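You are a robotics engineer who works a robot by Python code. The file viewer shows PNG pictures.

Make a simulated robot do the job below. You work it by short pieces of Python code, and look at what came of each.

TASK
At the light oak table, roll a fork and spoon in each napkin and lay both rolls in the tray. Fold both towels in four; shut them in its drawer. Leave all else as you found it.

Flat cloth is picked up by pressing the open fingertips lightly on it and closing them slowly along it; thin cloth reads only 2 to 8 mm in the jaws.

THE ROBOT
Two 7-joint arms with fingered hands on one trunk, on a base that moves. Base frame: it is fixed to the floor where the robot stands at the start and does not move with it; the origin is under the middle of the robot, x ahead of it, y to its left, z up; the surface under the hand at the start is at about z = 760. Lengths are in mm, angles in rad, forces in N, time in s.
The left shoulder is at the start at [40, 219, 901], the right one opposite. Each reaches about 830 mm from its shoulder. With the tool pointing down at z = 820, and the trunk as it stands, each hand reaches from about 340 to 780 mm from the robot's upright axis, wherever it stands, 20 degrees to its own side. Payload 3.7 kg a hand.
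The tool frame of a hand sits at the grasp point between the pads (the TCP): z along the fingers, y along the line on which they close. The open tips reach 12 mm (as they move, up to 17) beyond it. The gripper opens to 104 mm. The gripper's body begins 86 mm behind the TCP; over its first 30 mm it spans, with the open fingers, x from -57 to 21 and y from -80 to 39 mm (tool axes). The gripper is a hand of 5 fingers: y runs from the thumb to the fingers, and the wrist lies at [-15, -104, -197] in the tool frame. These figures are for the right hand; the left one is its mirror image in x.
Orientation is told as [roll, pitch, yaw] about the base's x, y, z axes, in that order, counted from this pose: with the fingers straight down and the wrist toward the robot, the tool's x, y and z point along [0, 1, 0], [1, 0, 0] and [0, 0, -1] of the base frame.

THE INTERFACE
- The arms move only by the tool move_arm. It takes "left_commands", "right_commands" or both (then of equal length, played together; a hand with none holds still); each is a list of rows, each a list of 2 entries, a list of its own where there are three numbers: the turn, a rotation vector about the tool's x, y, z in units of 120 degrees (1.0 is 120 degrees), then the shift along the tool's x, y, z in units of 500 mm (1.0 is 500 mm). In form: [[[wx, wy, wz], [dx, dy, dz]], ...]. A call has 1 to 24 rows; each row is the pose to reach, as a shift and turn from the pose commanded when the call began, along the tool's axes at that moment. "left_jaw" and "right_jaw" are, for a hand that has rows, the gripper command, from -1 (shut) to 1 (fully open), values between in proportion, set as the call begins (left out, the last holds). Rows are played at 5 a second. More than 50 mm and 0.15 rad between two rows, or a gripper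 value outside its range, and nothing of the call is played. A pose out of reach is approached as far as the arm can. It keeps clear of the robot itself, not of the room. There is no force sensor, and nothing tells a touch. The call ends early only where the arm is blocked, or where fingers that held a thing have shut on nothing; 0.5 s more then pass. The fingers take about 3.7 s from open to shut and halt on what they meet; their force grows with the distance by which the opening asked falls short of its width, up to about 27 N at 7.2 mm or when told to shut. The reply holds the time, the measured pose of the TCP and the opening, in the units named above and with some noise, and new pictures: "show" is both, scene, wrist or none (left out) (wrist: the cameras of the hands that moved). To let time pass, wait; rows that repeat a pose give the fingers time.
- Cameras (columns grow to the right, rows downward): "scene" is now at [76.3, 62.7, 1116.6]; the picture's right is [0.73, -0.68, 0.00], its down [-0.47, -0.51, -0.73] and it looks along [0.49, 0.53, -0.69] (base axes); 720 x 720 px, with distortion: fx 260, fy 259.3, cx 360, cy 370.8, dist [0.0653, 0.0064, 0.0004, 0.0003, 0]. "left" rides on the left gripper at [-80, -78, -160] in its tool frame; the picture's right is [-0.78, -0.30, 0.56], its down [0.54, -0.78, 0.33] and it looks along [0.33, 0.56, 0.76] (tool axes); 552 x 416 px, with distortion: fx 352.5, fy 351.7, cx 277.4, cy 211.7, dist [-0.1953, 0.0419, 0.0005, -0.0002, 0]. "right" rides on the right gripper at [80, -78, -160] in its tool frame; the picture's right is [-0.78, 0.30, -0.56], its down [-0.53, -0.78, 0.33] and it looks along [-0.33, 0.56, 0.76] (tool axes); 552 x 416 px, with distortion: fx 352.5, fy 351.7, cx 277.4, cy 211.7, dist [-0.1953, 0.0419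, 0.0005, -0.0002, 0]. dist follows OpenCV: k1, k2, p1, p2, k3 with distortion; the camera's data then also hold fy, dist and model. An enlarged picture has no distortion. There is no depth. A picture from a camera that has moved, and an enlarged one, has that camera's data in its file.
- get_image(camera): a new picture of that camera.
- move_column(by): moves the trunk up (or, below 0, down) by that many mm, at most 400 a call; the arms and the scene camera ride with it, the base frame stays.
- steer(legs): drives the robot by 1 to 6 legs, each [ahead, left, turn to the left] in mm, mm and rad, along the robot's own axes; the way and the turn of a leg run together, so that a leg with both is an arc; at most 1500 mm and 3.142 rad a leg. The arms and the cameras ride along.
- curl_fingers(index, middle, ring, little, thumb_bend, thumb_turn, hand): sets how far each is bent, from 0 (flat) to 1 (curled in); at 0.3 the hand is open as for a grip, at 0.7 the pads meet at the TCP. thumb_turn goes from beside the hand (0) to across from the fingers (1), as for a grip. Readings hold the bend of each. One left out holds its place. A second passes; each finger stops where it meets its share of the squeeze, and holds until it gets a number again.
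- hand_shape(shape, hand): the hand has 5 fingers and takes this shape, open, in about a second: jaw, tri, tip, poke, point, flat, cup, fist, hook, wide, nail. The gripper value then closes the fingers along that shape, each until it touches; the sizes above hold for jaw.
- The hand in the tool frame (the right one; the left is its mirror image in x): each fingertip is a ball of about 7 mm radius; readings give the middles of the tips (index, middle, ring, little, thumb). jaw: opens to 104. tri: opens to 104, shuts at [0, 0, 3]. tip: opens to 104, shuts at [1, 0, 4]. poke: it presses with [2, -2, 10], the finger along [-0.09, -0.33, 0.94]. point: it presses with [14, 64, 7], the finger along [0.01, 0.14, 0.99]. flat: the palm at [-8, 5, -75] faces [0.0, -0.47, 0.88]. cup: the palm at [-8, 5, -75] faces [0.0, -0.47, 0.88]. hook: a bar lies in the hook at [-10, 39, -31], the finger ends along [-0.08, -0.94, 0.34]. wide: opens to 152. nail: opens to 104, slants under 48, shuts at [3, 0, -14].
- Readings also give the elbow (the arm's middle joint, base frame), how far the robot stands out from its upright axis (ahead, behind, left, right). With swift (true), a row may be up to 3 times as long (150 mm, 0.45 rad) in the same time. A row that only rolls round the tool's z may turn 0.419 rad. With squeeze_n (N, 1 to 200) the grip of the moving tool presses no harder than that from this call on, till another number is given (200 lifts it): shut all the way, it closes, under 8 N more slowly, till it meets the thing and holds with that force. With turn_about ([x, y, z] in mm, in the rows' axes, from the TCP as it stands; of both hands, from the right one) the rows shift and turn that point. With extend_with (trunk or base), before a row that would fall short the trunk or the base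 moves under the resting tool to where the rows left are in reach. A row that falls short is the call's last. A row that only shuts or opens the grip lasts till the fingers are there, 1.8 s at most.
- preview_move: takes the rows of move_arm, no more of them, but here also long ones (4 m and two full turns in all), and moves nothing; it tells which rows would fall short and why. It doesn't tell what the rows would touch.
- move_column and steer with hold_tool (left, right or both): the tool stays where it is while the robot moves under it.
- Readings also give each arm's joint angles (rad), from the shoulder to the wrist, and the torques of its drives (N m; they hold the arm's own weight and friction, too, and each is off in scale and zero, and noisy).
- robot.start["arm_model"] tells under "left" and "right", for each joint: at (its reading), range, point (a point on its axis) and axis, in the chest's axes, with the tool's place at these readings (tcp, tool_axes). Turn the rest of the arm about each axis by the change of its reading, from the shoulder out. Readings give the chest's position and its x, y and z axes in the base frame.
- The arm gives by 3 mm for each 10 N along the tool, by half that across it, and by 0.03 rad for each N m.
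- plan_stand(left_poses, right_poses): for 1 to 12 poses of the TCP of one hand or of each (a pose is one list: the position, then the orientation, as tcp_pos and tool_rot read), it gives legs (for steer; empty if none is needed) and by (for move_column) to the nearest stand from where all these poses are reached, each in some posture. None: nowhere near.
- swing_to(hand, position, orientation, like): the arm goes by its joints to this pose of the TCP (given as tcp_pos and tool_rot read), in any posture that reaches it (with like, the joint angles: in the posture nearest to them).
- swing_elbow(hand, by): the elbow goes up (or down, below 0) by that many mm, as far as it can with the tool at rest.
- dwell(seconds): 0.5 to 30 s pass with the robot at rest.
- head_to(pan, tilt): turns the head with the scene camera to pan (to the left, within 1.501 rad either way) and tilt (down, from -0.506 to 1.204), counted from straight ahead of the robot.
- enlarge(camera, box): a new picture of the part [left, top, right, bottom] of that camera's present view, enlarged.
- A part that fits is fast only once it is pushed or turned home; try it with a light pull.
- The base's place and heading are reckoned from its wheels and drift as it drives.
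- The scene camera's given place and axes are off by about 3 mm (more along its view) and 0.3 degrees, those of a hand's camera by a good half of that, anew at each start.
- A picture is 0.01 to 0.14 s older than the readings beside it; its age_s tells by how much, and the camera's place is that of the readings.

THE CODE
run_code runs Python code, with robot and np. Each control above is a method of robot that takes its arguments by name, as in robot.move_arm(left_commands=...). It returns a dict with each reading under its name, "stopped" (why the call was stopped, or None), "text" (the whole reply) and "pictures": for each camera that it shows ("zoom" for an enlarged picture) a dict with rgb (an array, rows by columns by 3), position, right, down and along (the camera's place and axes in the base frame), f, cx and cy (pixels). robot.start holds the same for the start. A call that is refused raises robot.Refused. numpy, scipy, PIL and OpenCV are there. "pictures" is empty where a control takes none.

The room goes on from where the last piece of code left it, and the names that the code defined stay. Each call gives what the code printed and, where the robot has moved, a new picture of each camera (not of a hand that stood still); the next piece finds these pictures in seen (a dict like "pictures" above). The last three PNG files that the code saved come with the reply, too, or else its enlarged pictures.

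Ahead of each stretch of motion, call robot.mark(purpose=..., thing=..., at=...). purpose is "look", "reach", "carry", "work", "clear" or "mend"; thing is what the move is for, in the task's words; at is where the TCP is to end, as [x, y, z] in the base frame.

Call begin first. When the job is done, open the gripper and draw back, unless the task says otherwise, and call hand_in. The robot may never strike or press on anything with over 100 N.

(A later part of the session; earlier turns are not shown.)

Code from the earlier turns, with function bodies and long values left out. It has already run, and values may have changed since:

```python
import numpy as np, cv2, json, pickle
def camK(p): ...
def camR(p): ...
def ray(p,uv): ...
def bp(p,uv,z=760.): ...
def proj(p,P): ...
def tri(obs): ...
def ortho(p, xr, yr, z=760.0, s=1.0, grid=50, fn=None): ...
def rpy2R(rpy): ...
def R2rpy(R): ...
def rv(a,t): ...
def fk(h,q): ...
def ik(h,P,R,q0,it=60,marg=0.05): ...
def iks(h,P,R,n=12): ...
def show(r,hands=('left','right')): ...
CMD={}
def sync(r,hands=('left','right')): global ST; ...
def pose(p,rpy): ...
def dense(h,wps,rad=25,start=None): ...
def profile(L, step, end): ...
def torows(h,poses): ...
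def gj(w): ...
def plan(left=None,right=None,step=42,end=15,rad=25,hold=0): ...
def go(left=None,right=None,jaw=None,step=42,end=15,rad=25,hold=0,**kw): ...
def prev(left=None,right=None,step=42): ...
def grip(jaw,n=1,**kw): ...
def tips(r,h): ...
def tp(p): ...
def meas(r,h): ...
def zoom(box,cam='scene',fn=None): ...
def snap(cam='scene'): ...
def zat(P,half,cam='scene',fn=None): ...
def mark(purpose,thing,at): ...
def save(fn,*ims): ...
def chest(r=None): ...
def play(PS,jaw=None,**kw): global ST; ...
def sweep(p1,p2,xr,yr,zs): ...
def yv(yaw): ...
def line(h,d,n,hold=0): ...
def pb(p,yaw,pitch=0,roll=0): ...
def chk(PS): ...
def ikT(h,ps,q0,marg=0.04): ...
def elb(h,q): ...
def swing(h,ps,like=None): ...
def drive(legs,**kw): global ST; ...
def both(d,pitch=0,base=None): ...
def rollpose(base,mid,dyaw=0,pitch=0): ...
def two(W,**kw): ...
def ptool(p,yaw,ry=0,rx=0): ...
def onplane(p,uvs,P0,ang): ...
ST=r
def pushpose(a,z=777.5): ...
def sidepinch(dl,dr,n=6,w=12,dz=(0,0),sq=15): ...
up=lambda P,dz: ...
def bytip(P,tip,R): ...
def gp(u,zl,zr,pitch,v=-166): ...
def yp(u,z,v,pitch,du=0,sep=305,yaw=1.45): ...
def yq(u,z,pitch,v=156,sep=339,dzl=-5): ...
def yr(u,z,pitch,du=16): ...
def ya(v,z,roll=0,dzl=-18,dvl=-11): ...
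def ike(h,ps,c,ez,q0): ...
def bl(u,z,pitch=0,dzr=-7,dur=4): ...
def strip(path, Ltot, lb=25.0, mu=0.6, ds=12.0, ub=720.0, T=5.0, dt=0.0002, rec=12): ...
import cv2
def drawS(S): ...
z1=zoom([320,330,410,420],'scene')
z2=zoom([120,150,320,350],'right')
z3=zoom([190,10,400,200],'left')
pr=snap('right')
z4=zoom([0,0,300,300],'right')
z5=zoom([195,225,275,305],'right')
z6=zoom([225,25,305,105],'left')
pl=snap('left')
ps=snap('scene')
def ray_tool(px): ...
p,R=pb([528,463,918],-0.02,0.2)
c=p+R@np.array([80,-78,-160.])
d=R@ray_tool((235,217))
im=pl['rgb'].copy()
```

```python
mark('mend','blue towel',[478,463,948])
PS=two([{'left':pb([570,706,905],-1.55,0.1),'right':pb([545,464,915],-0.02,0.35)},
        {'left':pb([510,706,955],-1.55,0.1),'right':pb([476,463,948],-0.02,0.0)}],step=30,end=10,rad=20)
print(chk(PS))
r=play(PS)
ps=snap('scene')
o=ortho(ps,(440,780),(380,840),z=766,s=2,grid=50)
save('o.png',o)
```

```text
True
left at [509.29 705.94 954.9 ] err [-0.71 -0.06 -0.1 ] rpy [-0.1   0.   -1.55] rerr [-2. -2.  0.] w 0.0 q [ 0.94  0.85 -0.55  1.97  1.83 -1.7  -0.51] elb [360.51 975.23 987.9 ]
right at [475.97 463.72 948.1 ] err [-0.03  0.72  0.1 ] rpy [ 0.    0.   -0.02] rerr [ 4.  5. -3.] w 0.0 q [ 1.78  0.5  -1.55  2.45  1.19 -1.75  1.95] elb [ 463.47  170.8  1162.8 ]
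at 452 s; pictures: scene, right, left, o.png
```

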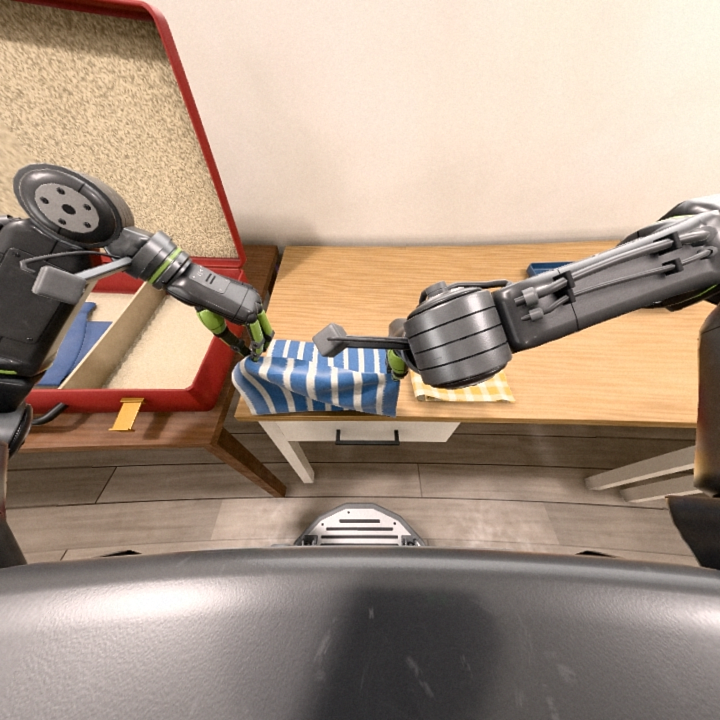

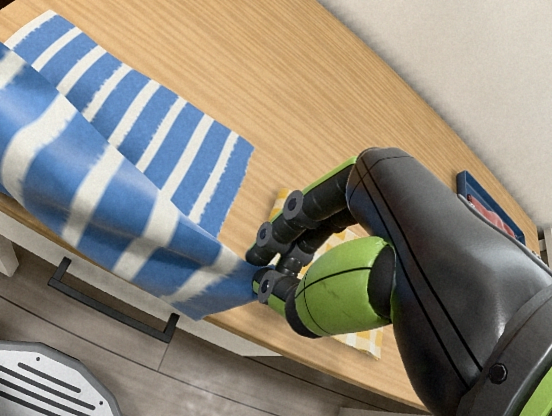

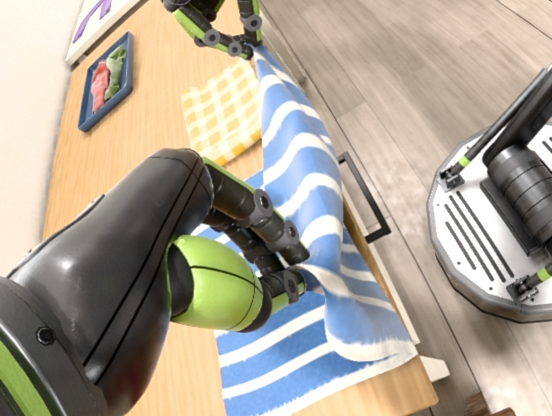

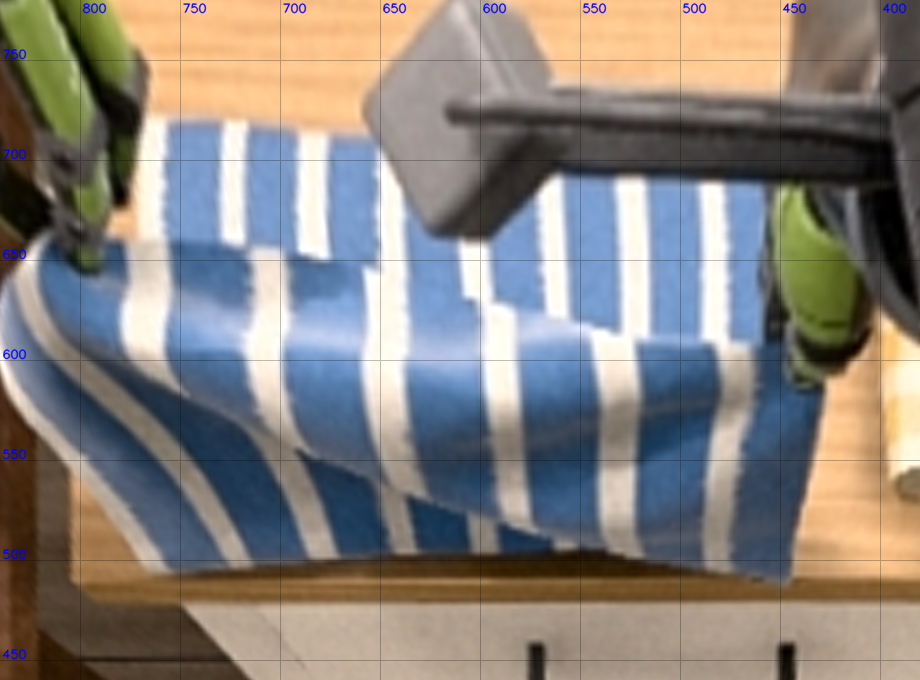

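```python
z1=zoom([340,350,420,430],'scene'); z2=zoom([140,200,300,360],'right'); z3=zoom([220,20,400,260],'left')
save('a.png',z1['rgb']); save('b.png',z2['rgb']); save('c.png',z3['rgb'])
pr=snap('right'); ps=snap('scene')
print(tri([(ps,(397,415)),(pr,(200,318))]))
```

```text
(array([472.99, 446.67, 809.02]), [1.0483891296158159, 1.0483891296157213])
at 453 s; pictures: a.png, b.png, c.png
```

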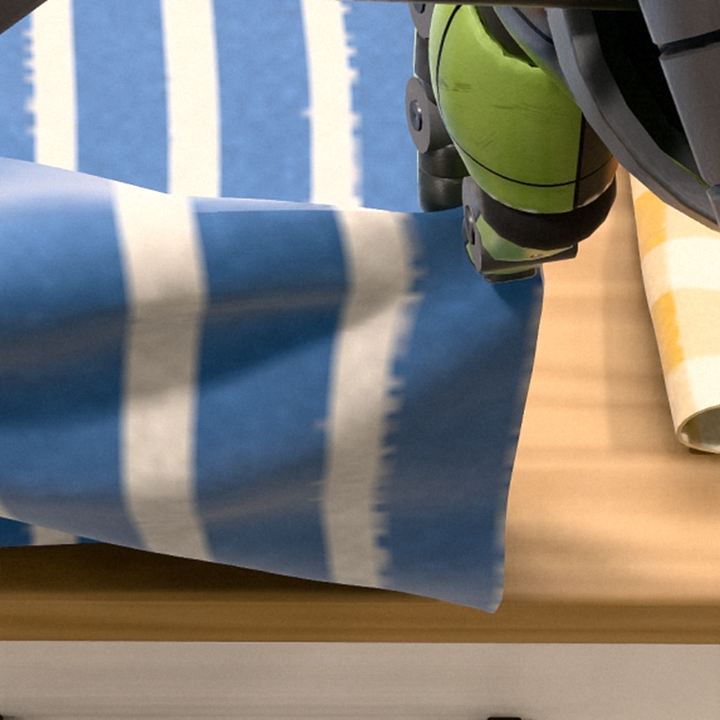

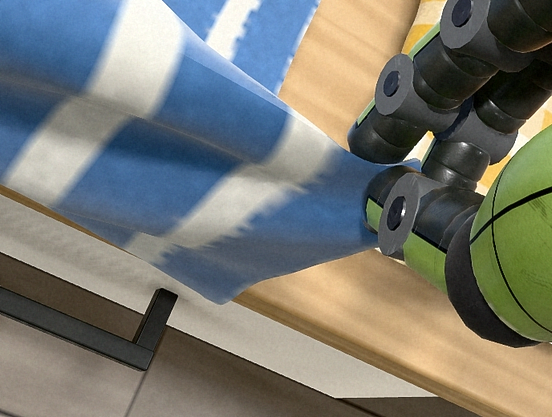

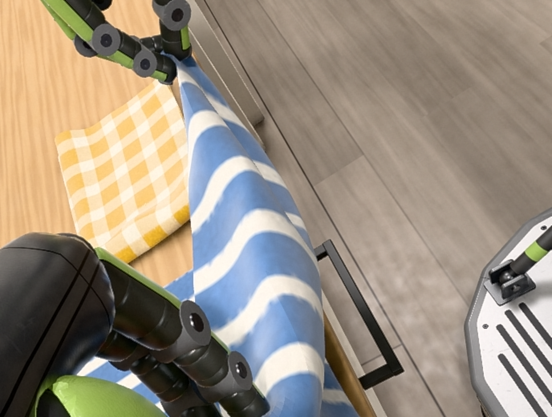

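```python
mark('work','blue towel',[640,463,826])
PS=two([{'left':pb([550,706,905],-1.55,0.1),'right':pb([503,463,900],-0.02,0.1)},
        {'left':pb([605,706,858],-1.55,0.1),'right':pb([560,463,858],-0.02,0.35)},
        {'left':pb([660,706,815],-1.55,0.1),'right':pb([632,463,826],-0.02,0.65)}],step=28,end=10,rad=20)
print(chk(PS))
r=play(PS)
ps=snap('scene')
o=ortho(ps,(440,780),(380,840),z=766,s=2,grid=50)
save('o.png',o)
```

```text
True
left at [659.71 705.55 814.3 ] err [-0.29 -0.45 -0.7 ] rpy [-0.1   0.   -1.55] rerr [-0.  0. -2.] w 0.0 q [ 0.97  0.55 -0.73  1.22  1.54 -1.61 -1.07] elb [414.15 897.19 957.1 ]
right at [631.8  464.48 826.2 ] err [-0.2   1.48  0.2 ] rpy [-0.01  0.65 -0.02] rerr [1. 3. 3.] w 0.0 q [ 1.49  0.33 -1.62  1.3   1.52 -1.49  0.99] elb [ 486.58  220.15 1076.2 ]
at 456 s; pictures: scene, right, left, o.png
```

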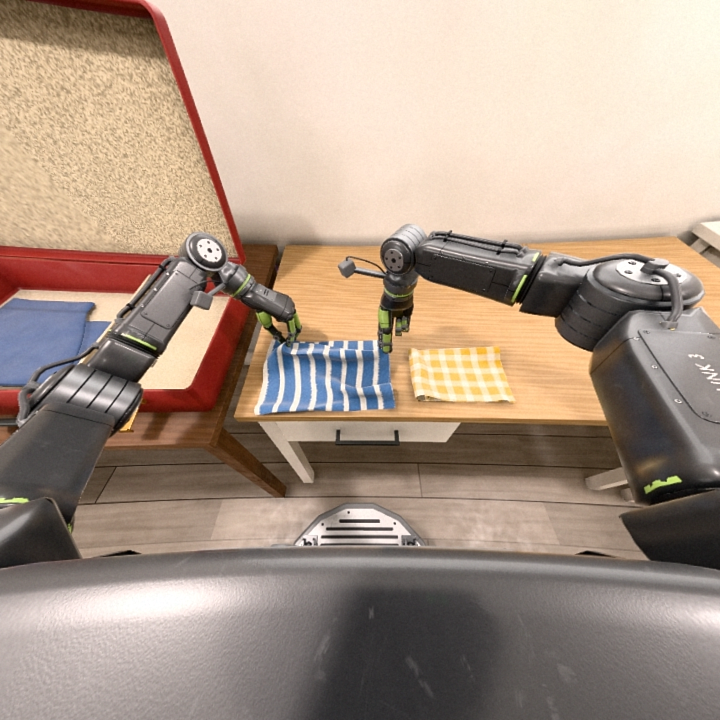

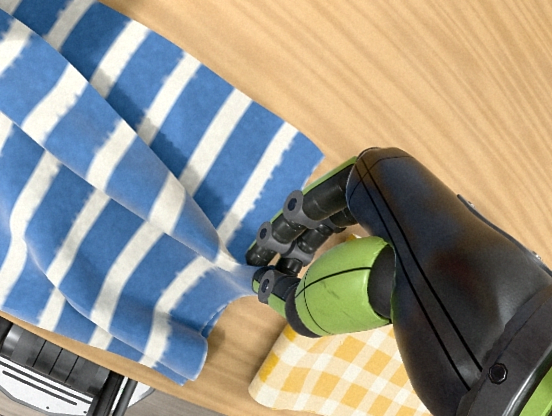

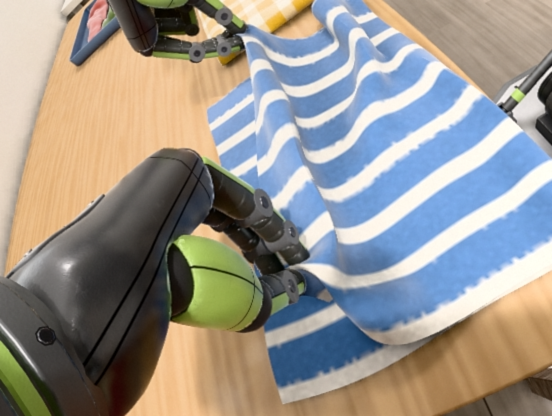

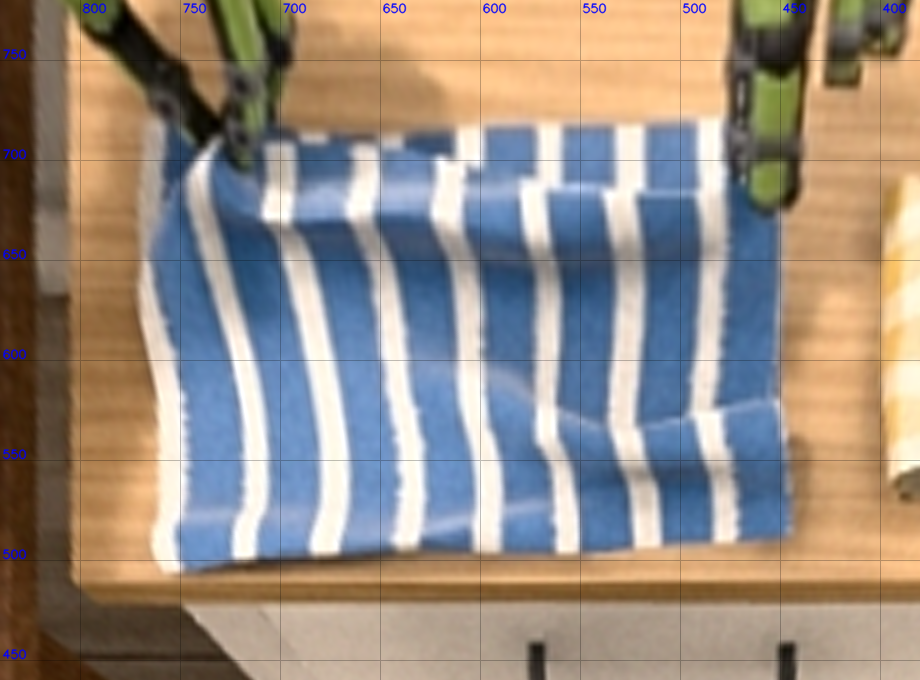

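```python
mark('work','blue towel',[698,463,824])
PS=two([{'left':pb([700,706,800],-1.55,0.1),'right':pb([698,463,824],-0.02,0.7)}],step=18,end=8,rad=20)
print(chk(PS))
r=play(PS)
ps=snap('scene')
o=ortho(ps,(440,780),(380,840),z=766,s=2,grid=50)
z2=zoom([100,110,340,330],'right'); z3=zoom([180,20,420,400],'left')
save('o.png',o); save('b.png',z2['rgb'],z3['rgb'])
```

```text
True
left at [700.16 705.2  800.  ] err [ 0.16 -0.8   0.  ] rpy [-0.1   0.   -1.55] rerr [-0.  0. -2.] w 0.0 q [ 1.07  0.43 -0.76  0.91  1.5  -1.6  -1.23] elb [441.83 862.89 973.  ]
right at [697.91 464.25 823.8 ] err [-0.09  1.25 -0.2 ] rpy [-0.02  0.7  -0.02] rerr [-0.  0.  3.] w 0.0 q [ 1.48  0.11 -1.58  0.74  1.55 -1.53  0.66] elb [ 496.53  290.76 1070.1 ]
at 457 s; pictures: scene, right, left, o.png, b.png
```

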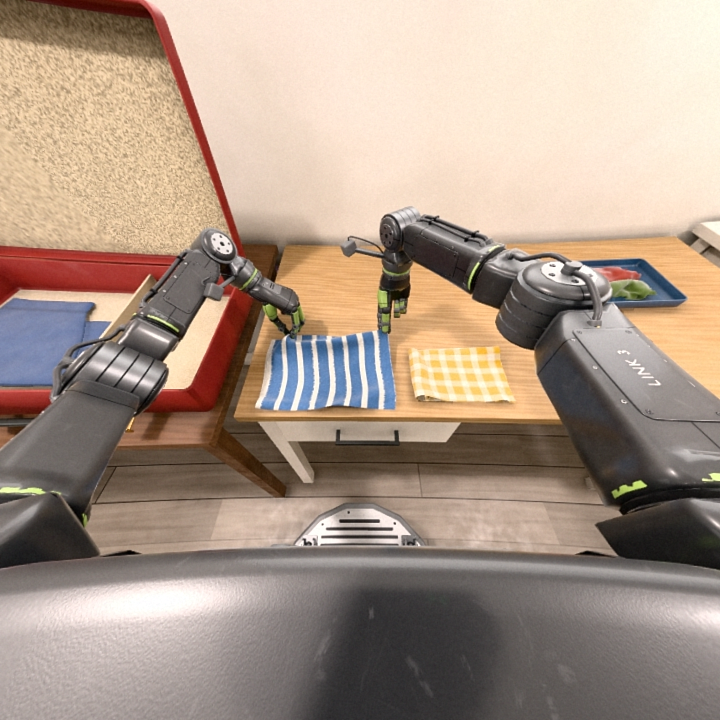

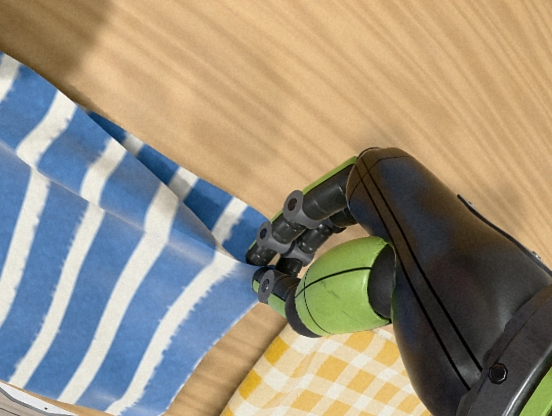

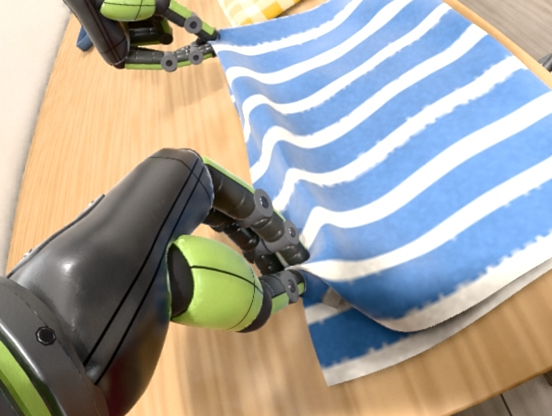

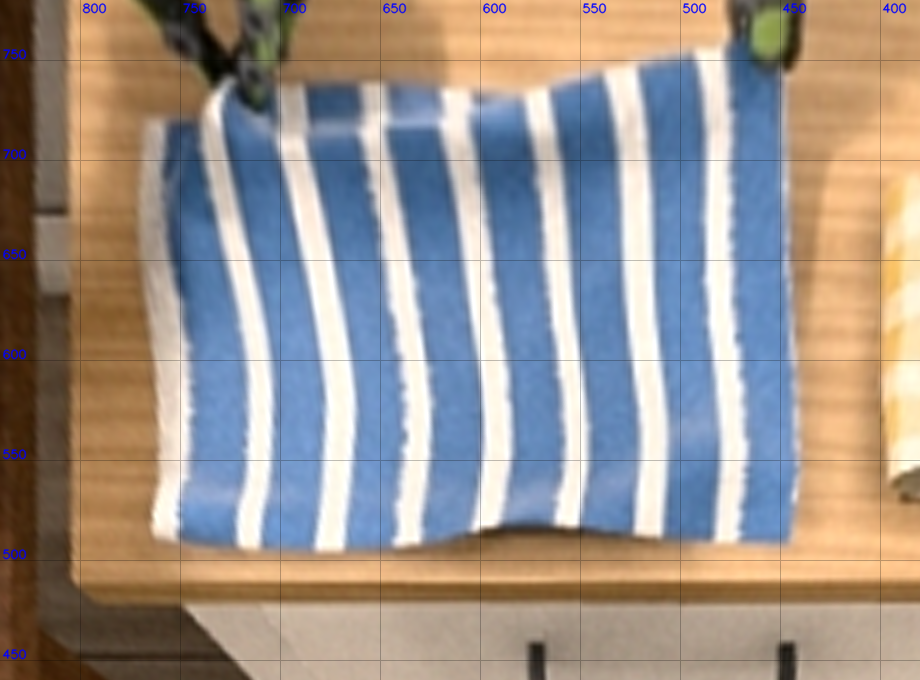

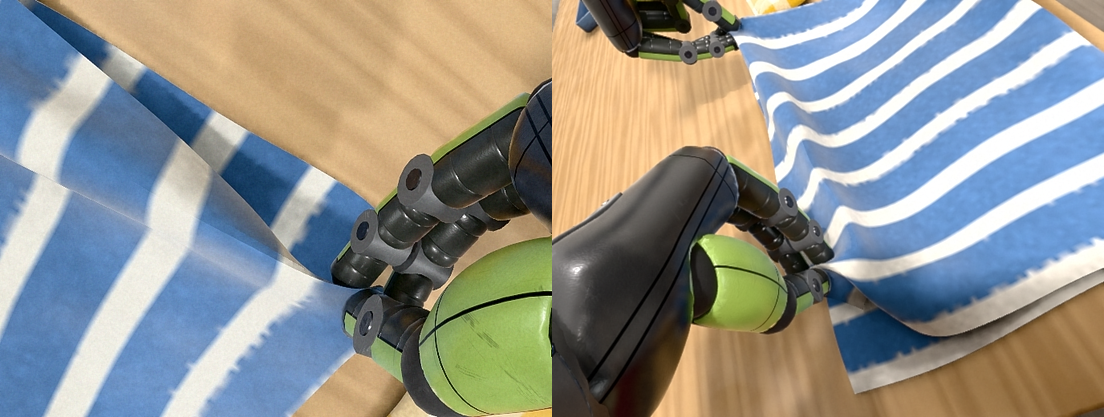

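```python
z3=zoom([270,230,430,390],'left'); z1=zoom([255,315,325,385],'scene'); z2=zoom([170,170,290,310],'right')
save('a.png',z3['rgb']); save('b.png',z1['rgb']); save('c.png',z2['rgb'])
print(tips(ST,'left'))
```

```text
[[690.59 697.02 797.24]
 [708.56 698.46 795.34]
 [731.59 709.76 862.68]
 [743.38 711.58 867.32]
 [698.92 709.28 797.51]]
at 457 s; pictures: a.png, b.png, c.png
```

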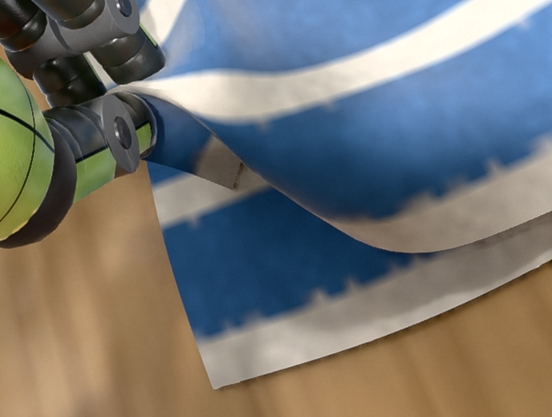

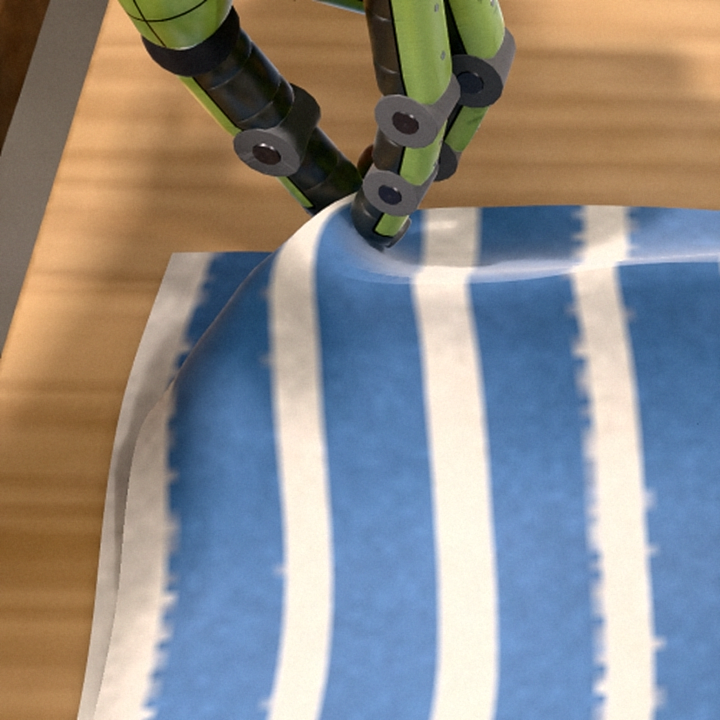

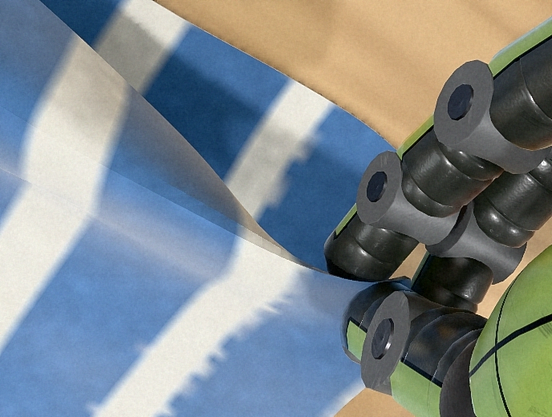

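```python
for z in (760,765,770,775): print(z,bp(z3,(235,188),z))
print('bottom corner',bp(z3,(215,388),759))
PS=two([{'left':pb([700,733,812],-1.55,-0.2),'right':pb([700,482,805],-0.02,0.7)},
        {'left':pb([702,728,798],-1.55,-0.4),'right':pb([701,478,793],-0.02,0.65)},
        {'left':pb([703,708,774],-1.55,-0.3),'right':pb([701,463,779],-0.02,0.55)}],step=14,end=7,rad=6)
print(chk(PS),len(PS['left']) if isinstance(PS,dict) else len(PS))
```

```text
760 [688.42 722.53 760.  ]
765 [687.13 723.95 765.  ]
770 [685.83 725.36 770.  ]
775 [684.54 726.77 775.  ]
bottom corner [711.62 762.99 759.  ]
True 15
at 457 s; pictures: scene
```

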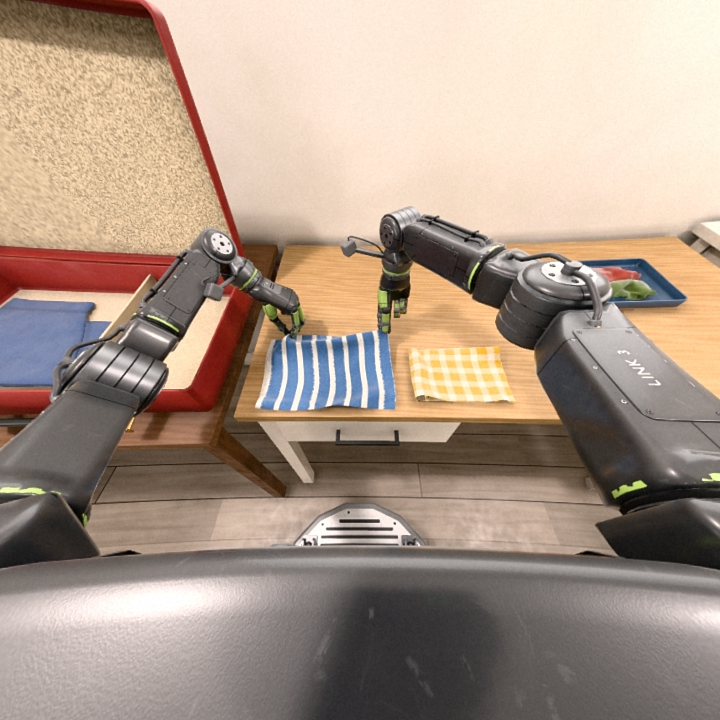

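```python
mark('work','blue towel',[703,708,774])
PS=two([{'left':pb([701,724,803],-1.55,-0.35),'right':pb([700,475,802],-0.02,0.68)},
        {'left':pb([703,708,774],-1.55,-0.3),'right':pb([701,463,779],-0.02,0.55)}],step=12,end=7,rad=6)
print(chk(PS))
r=play(PS)
ps=snap('scene')
o=ortho(ps,(440,780),(380,840),z=766,s=2,grid=50)
z2=zoom([100,110,340,330],'right'); z3=zoom([240,200,440,400],'left')
save('o.png',o); save('b.png',z2['rgb'],z3['rgb'])
```

```text
True
left at [703.01 707.52 773.3 ] err [ 0.01 -0.48 -0.7 ] rpy [ 0.3  -0.01 -1.55] rerr [-3. -5. -2.] w 0.0 q [ 0.81  0.61 -0.71  1.36  1.4  -1.23 -1.29] elb [381.12 913.66 929.  ]
right at [701.28 463.78 779.4 ] err [0.28 0.78 0.4 ] rpy [-0.01  0.55 -0.02] rerr [-2. -2.  1.] w 0.0 q [ 1.43  0.2  -1.66  0.96  1.45 -1.33  0.81] elb [ 492.67  262.62 1056.  ]
at 461 s; pictures: scene, right, left, o.png, b.png
```

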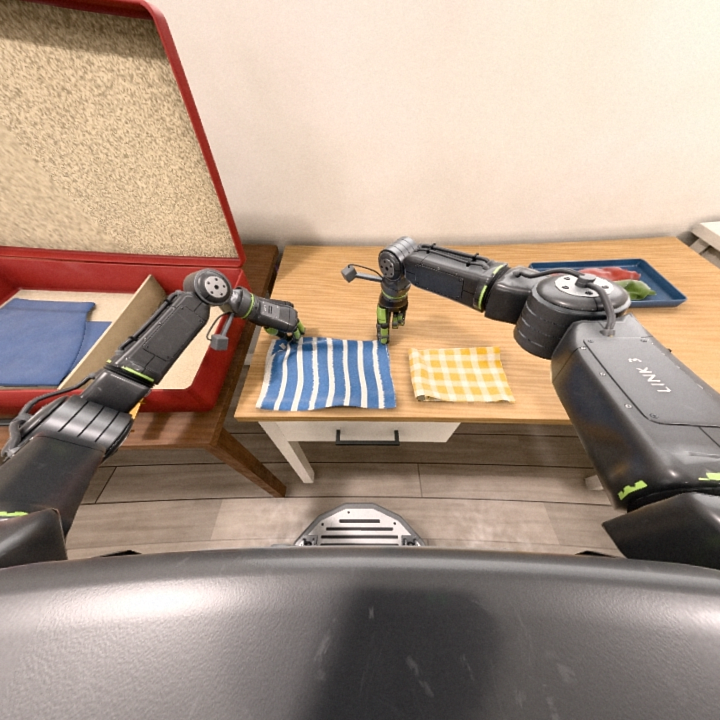

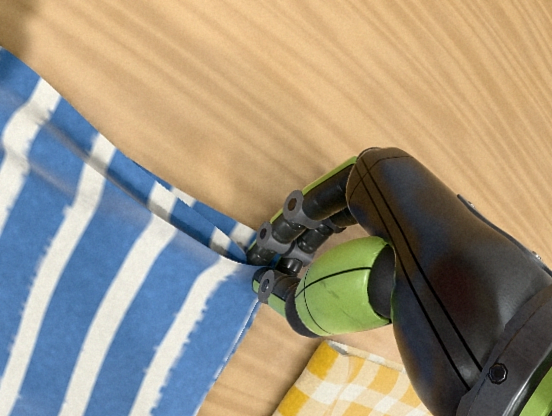

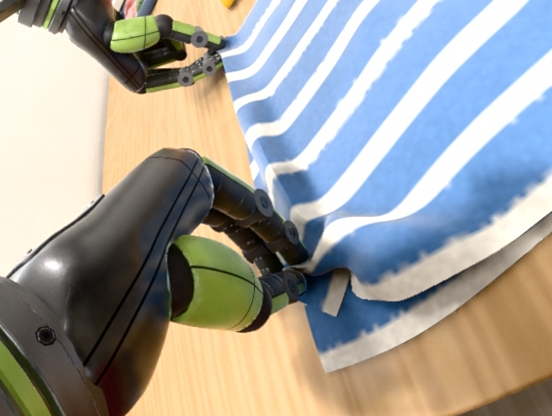

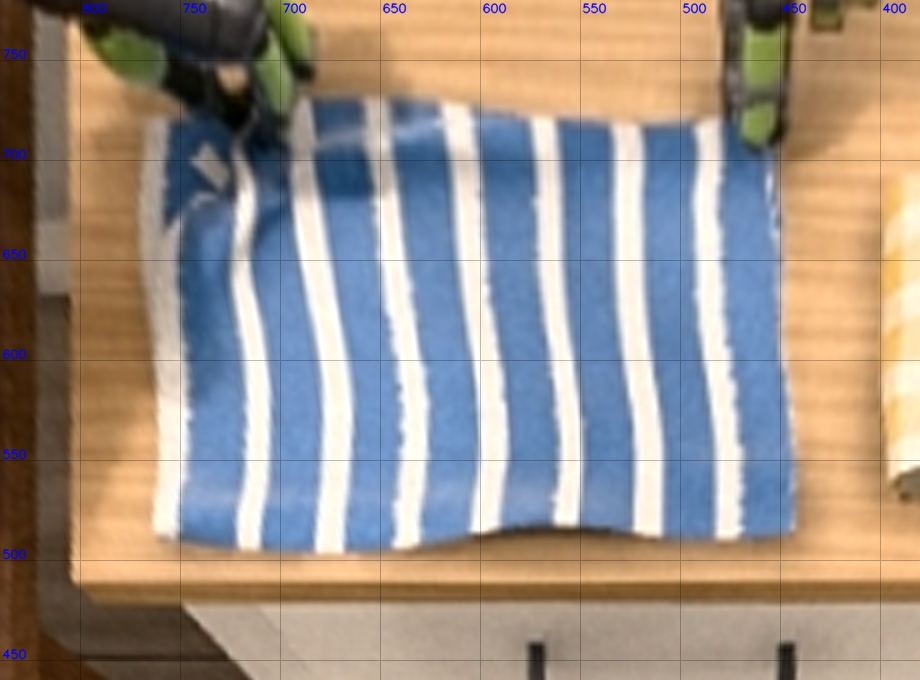

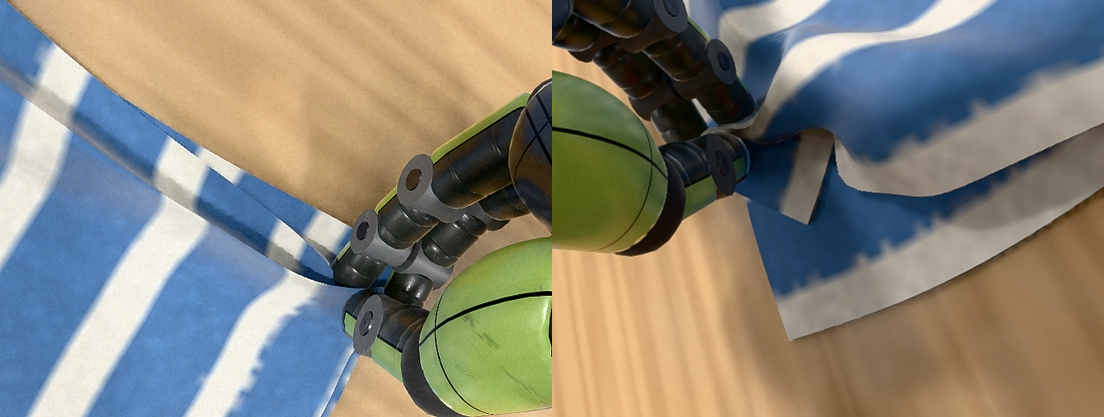

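```python
mark('clear','blue towel',[690,720,815])
PS=two([{'left':pb([705,716,769],-1.55,0.05),'right':pb([703,463,783],-0.02,0.3)},
        {'left':pb([707,727,770],-1.55,0.1),'right':pb([703,463,786],-0.02,0.2)}],step=4,end=4,rad=3)
n=len(PS['left']); print(n,chk(PS))
r=play(PS,jaw={'left':50,'right':36})
PS=two([{'left':pb([700,727,790],-1.55,0.1),'right':pb([700,463,810],0.05,0.15)},
        {'left':pb([640,680,850],-1.55,0.05),'right':pb([690,450,860],0.5,0.05)}],step=30,end=15,rad=15)
print(chk(PS)); r=play(PS,jaw={'left':52,'right':52})
ps=snap('scene')
o=ortho(ps,(440,780),(380,840),z=768,s=2,grid=50)
save('o.png',o)
```

```text
31 True
left at [707.44 726.79 769.5 ] err [ 0.44 -0.21 -0.5 ] rpy [-0.1   0.   -1.55] rerr [-0. -1. -1.] w 50.1 q [ 1.08  0.41 -0.77  0.75  1.5  -1.57 -1.37] elb [444.93 856.19 973.  ]
right at [703.36 463.49 786.3 ] err [0.36 0.49 0.3 ] rpy [-0.    0.2  -0.02] rerr [2. 2. 2.] w 35.6 q [ 1.48  0.37 -1.76  1.41  1.09 -1.16  1.22] elb [ 482.88  209.67 1070.  ]
True
left at [640.04 679.23 849.4 ] err [ 0.04 -0.77 -0.6 ] rpy [-0.05  0.01 -1.55] rerr [4. 4. 1.] w 51.5 q [ 0.97  0.58 -0.73  1.42  1.54 -1.58 -0.91] elb [409.43 906.74 959.9 ]
right at [690.61 450.44 860.  ] err [0.61 0.44 0.  ] rpy [0.03 0.04 0.5 ] rerr [2. 1. 0.] w 50.4 q [ 1.58  0.6  -1.71  1.66  1.2  -0.93  0.71] elb [ 454.3  143.  1100.9]
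at 470 s; pictures: scene, right, left, o.png
```

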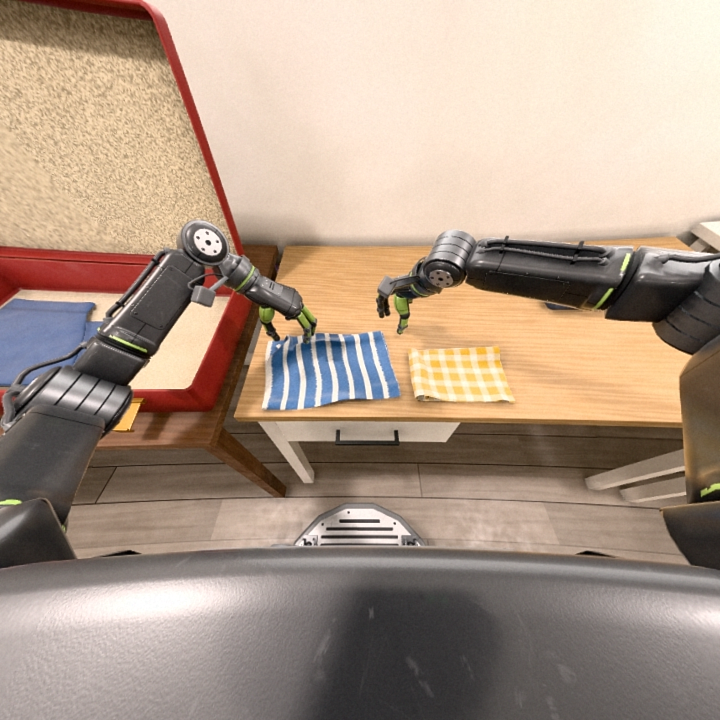

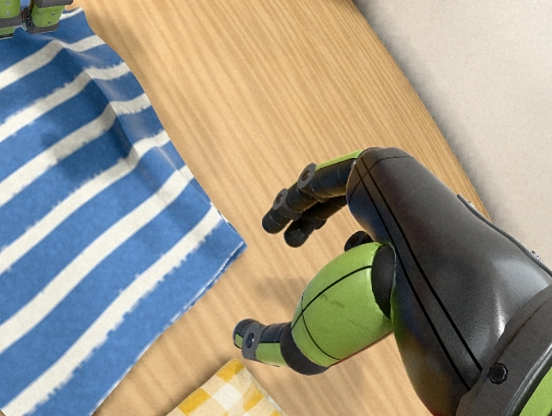

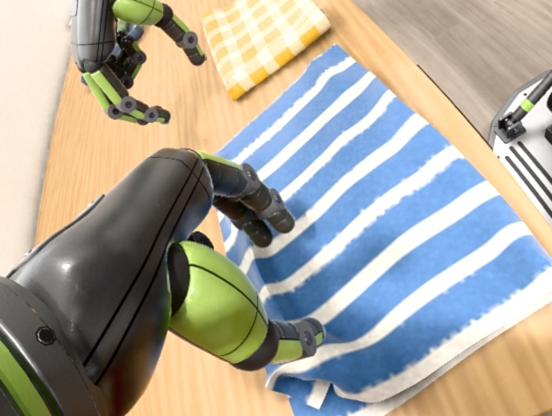

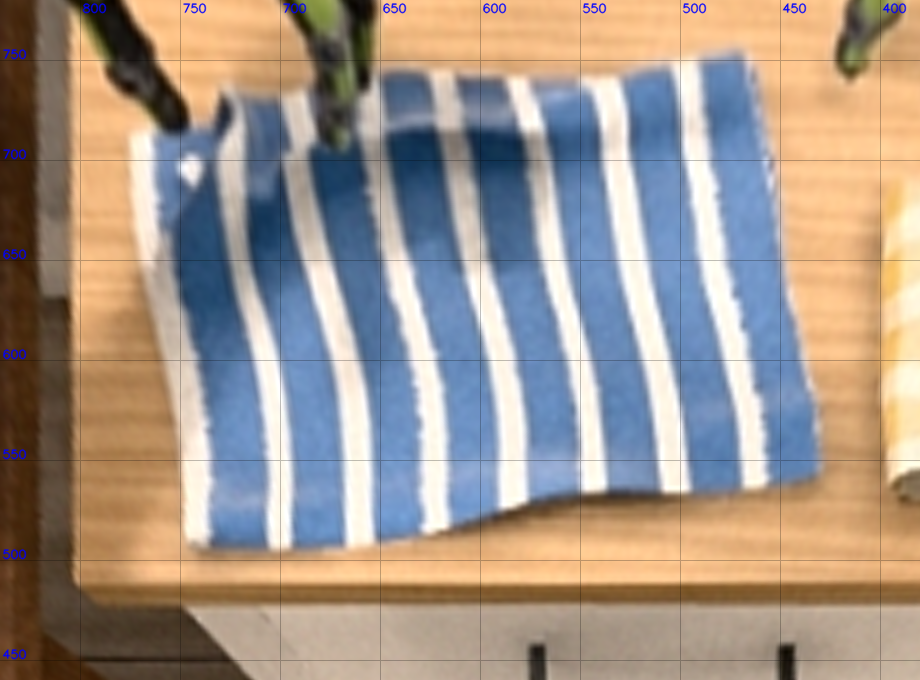

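```python
z3=zoom([220,290,400,416],'left'); z1=zoom([255,315,365,385],'scene'); z2=zoom([0,0,270,280],'right')
save('a.png',z3['rgb']); save('b.png',z1['rgb']); save('c.png',z2['rgb'])
```

```text
at 470 s; pictures: a.png, b.png, c.png
```

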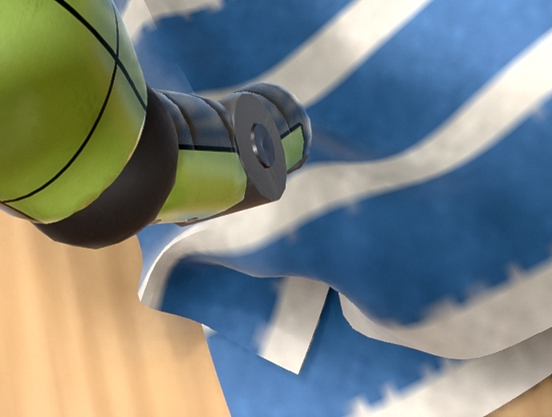

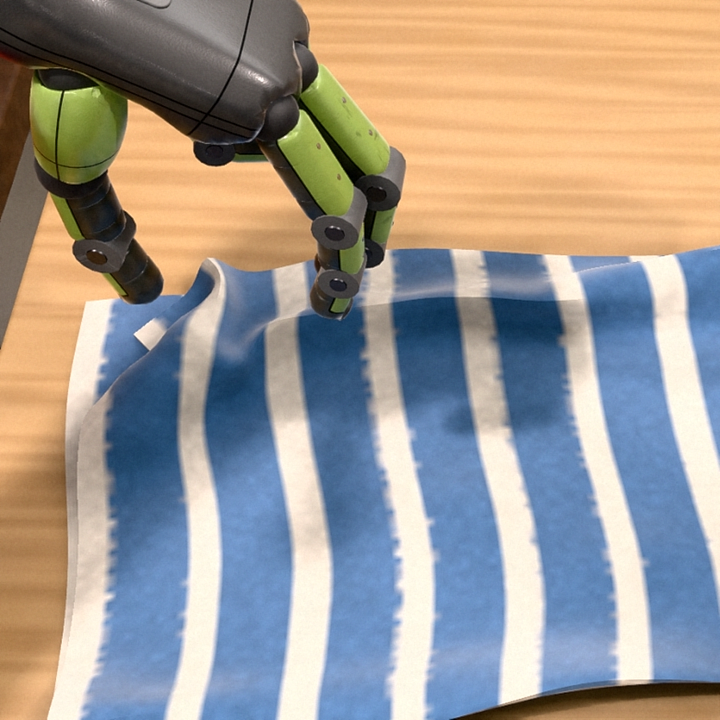

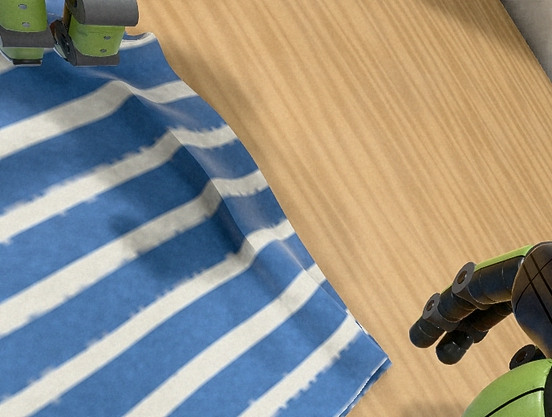

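```python
BL=np.array([565-5.5,591.5-4,0]); BR=np.array([688-1.5,611+2.5,0]); yl,yr=-1.41,1.68
def Z(P,z): return [P[0],P[1],z]
PS=two([{'left':pb([575,620,835],-1.47,0.03),'right':pb([690,530,850],1.2,0.02)},
        {'left':pb(Z(BL,800),yl,0.01),'right':pb(Z(BR,808),yr,0.01)}],step=35,end=12,rad=25)
print(len(PS['left']),chk(PS))
```

```text
12 True
at 470 s; pictures: scene
```

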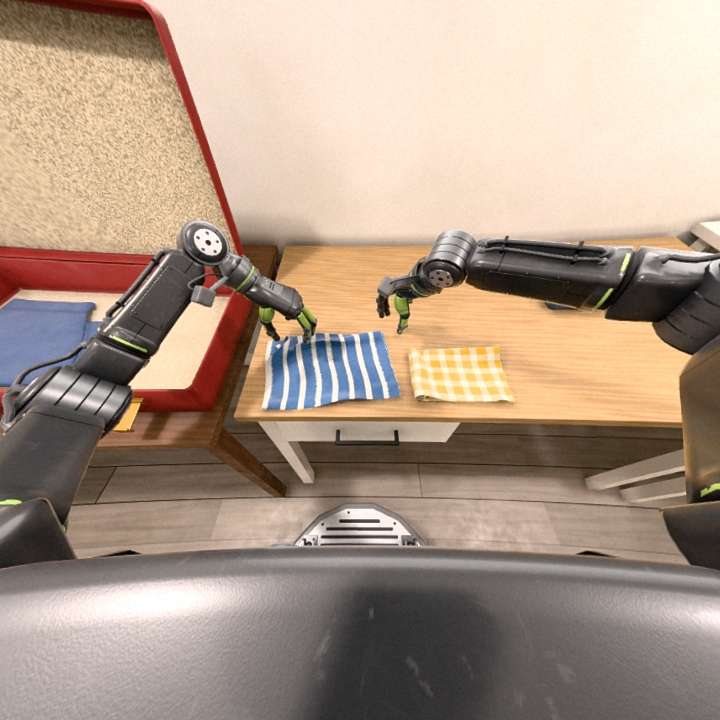

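```python
mark('reach','blue towel',Z(BL,800))
r=play(PS)
ps=snap('scene')
o=ortho(ps,(440,780),(380,840),z=768,s=2,grid=50)
pl=snap('left'); pr=snap('right')
ol=ortho(pl,(480,760),(420,780),z=761,s=2,grid=50); orr=ortho(pr,(480,760),(420,780),z=766,s=2,grid=50)
save('o.png',o); save('b.png',ol,orr)
```

```text
left at [559.27 586.9  799.1 ] err [-0.23 -0.6  -0.9 ] rpy [-0.01  0.   -1.41] rerr [ 3. -0. -1.] w 51.5 q [ 0.75  0.57 -0.82  1.87  1.26 -1.36 -0.47] elb [373.34 900.72 907.1 ]
right at [686.17 614.56 808.2 ] err [-0.33  1.06  0.2 ] rpy [0.01 0.   1.68] rerr [-2.  4.  2.] w 50.4 q [ 1.35  0.01 -1.46  0.78  1.9  -1.14 -1.05] elb [ 490.84  322.76 1034.1 ]
at 473 s; pictures: scene, right, left, o.png, b.png
```

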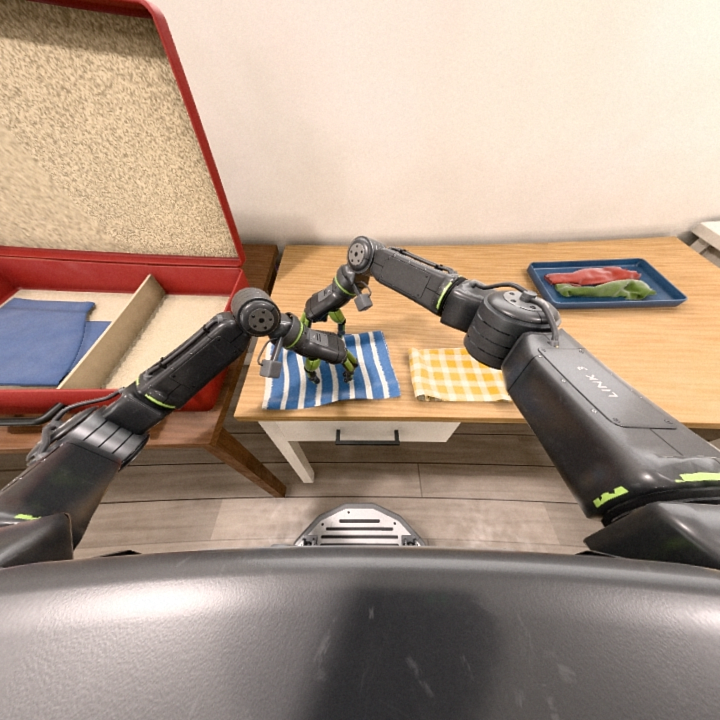

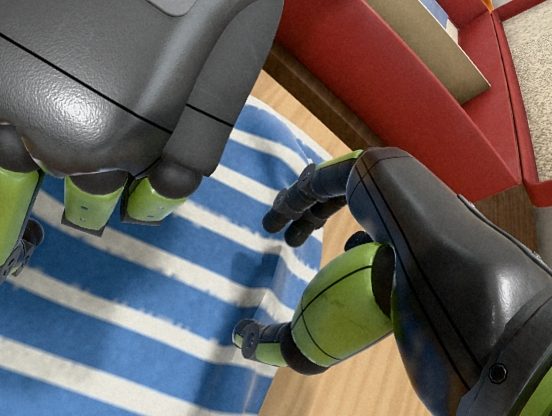

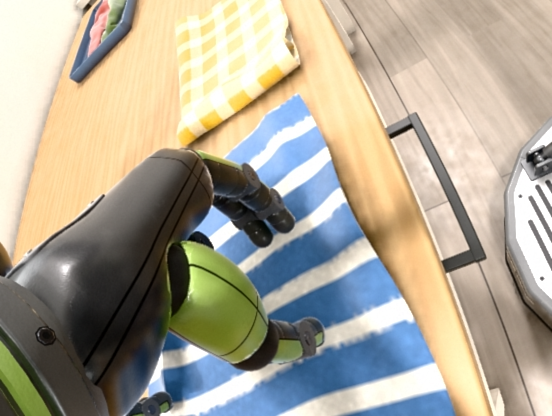

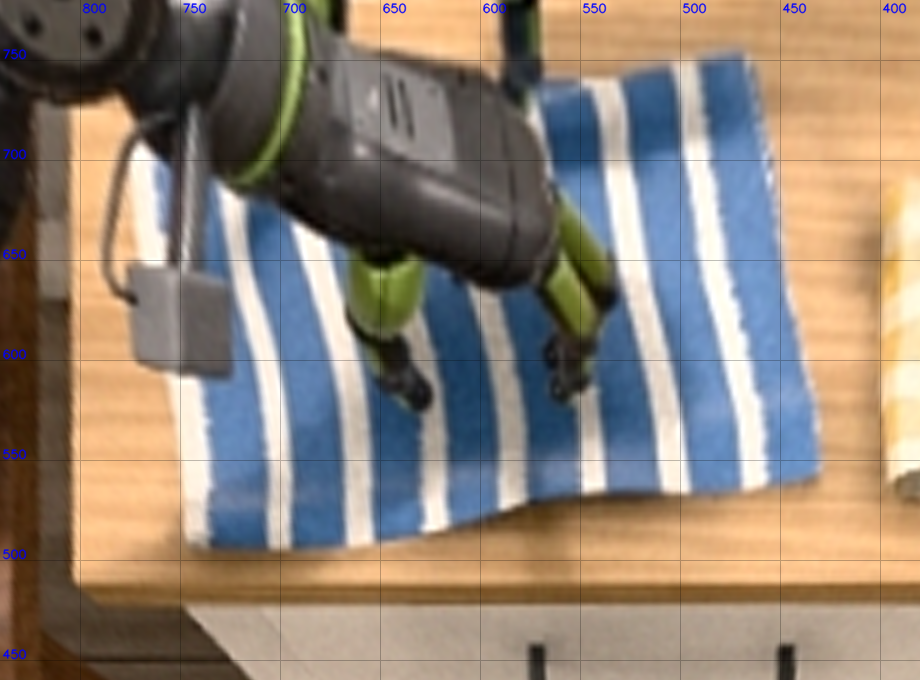

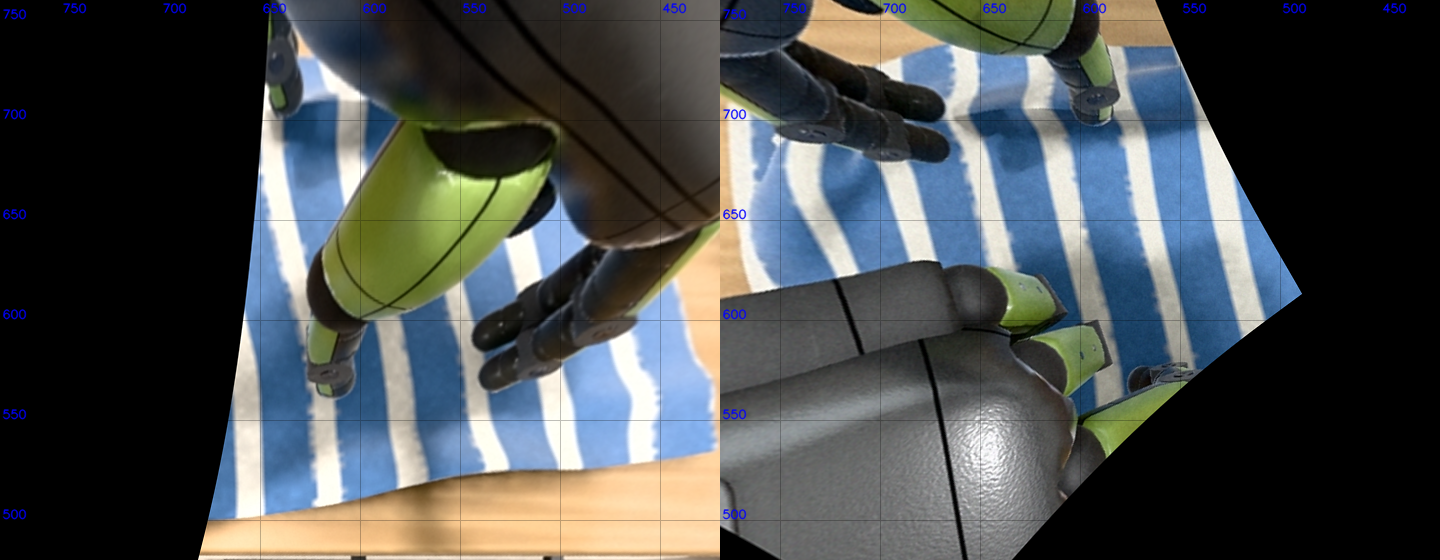

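```python
BL=np.array([570,586.5,0]); BR=np.array([686,616,0])
mark('reach','blue towel',Z(BL,767))
PS=two([{'left':pb(Z(BL,782),yl,0.01),'right':pb(Z(BR,788),yr,0.01)},{'left':pb(Z(BL,767),yl,0.01),'right':pb(Z(BR,773),yr,0.01)}],step=12,end=4,rad=5)
print(len(PS['left']))
r=play(PS)
print(tips(r,'left')); print(tips(r,'right'))
z3=zoom([200,170,400,370],'left'); z2=zoom([170,170,370,370],'right')
save('b.png',z3['rgb'],z2['rgb'])
```

```text
5
left at [569.79 585.62 769.7 ] err [-0.21 -0.88  2.7 ] rpy [-0.   -0.   -1.41] rerr [-3. -5. -1.] w 51.5 q [ 0.72  0.55 -0.84  1.78  1.24 -1.3  -0.55] elb [369.34 895.22 898.  ]
right at [686.15 617.29 775.8 ] err [0.15 1.29 2.8 ] rpy [ 0.01 -0.    1.68] rerr [ 3.  0. -1.] w 50.7 q [ 1.29 -0.03 -1.45  0.7   1.88 -1.11 -1.12] elb [ 485.43  334.53 1016.  ]
[[566.4  551.23 765.91]
 [582.77 553.97 764.93]
 [593.73 597.18 824.46]
 [604.65 599.46 831.7 ]
 [565.21 619.62 766.13]]
[[674.19 649.2  771.42]
 [691.26 651.36 771.35]
 [712.85 612.83 831.31]
 [723.82 613.29 837.3 ]
 [690.65 583.09 773.15]]
at 474 s; pictures: scene, right, left, b.png
```

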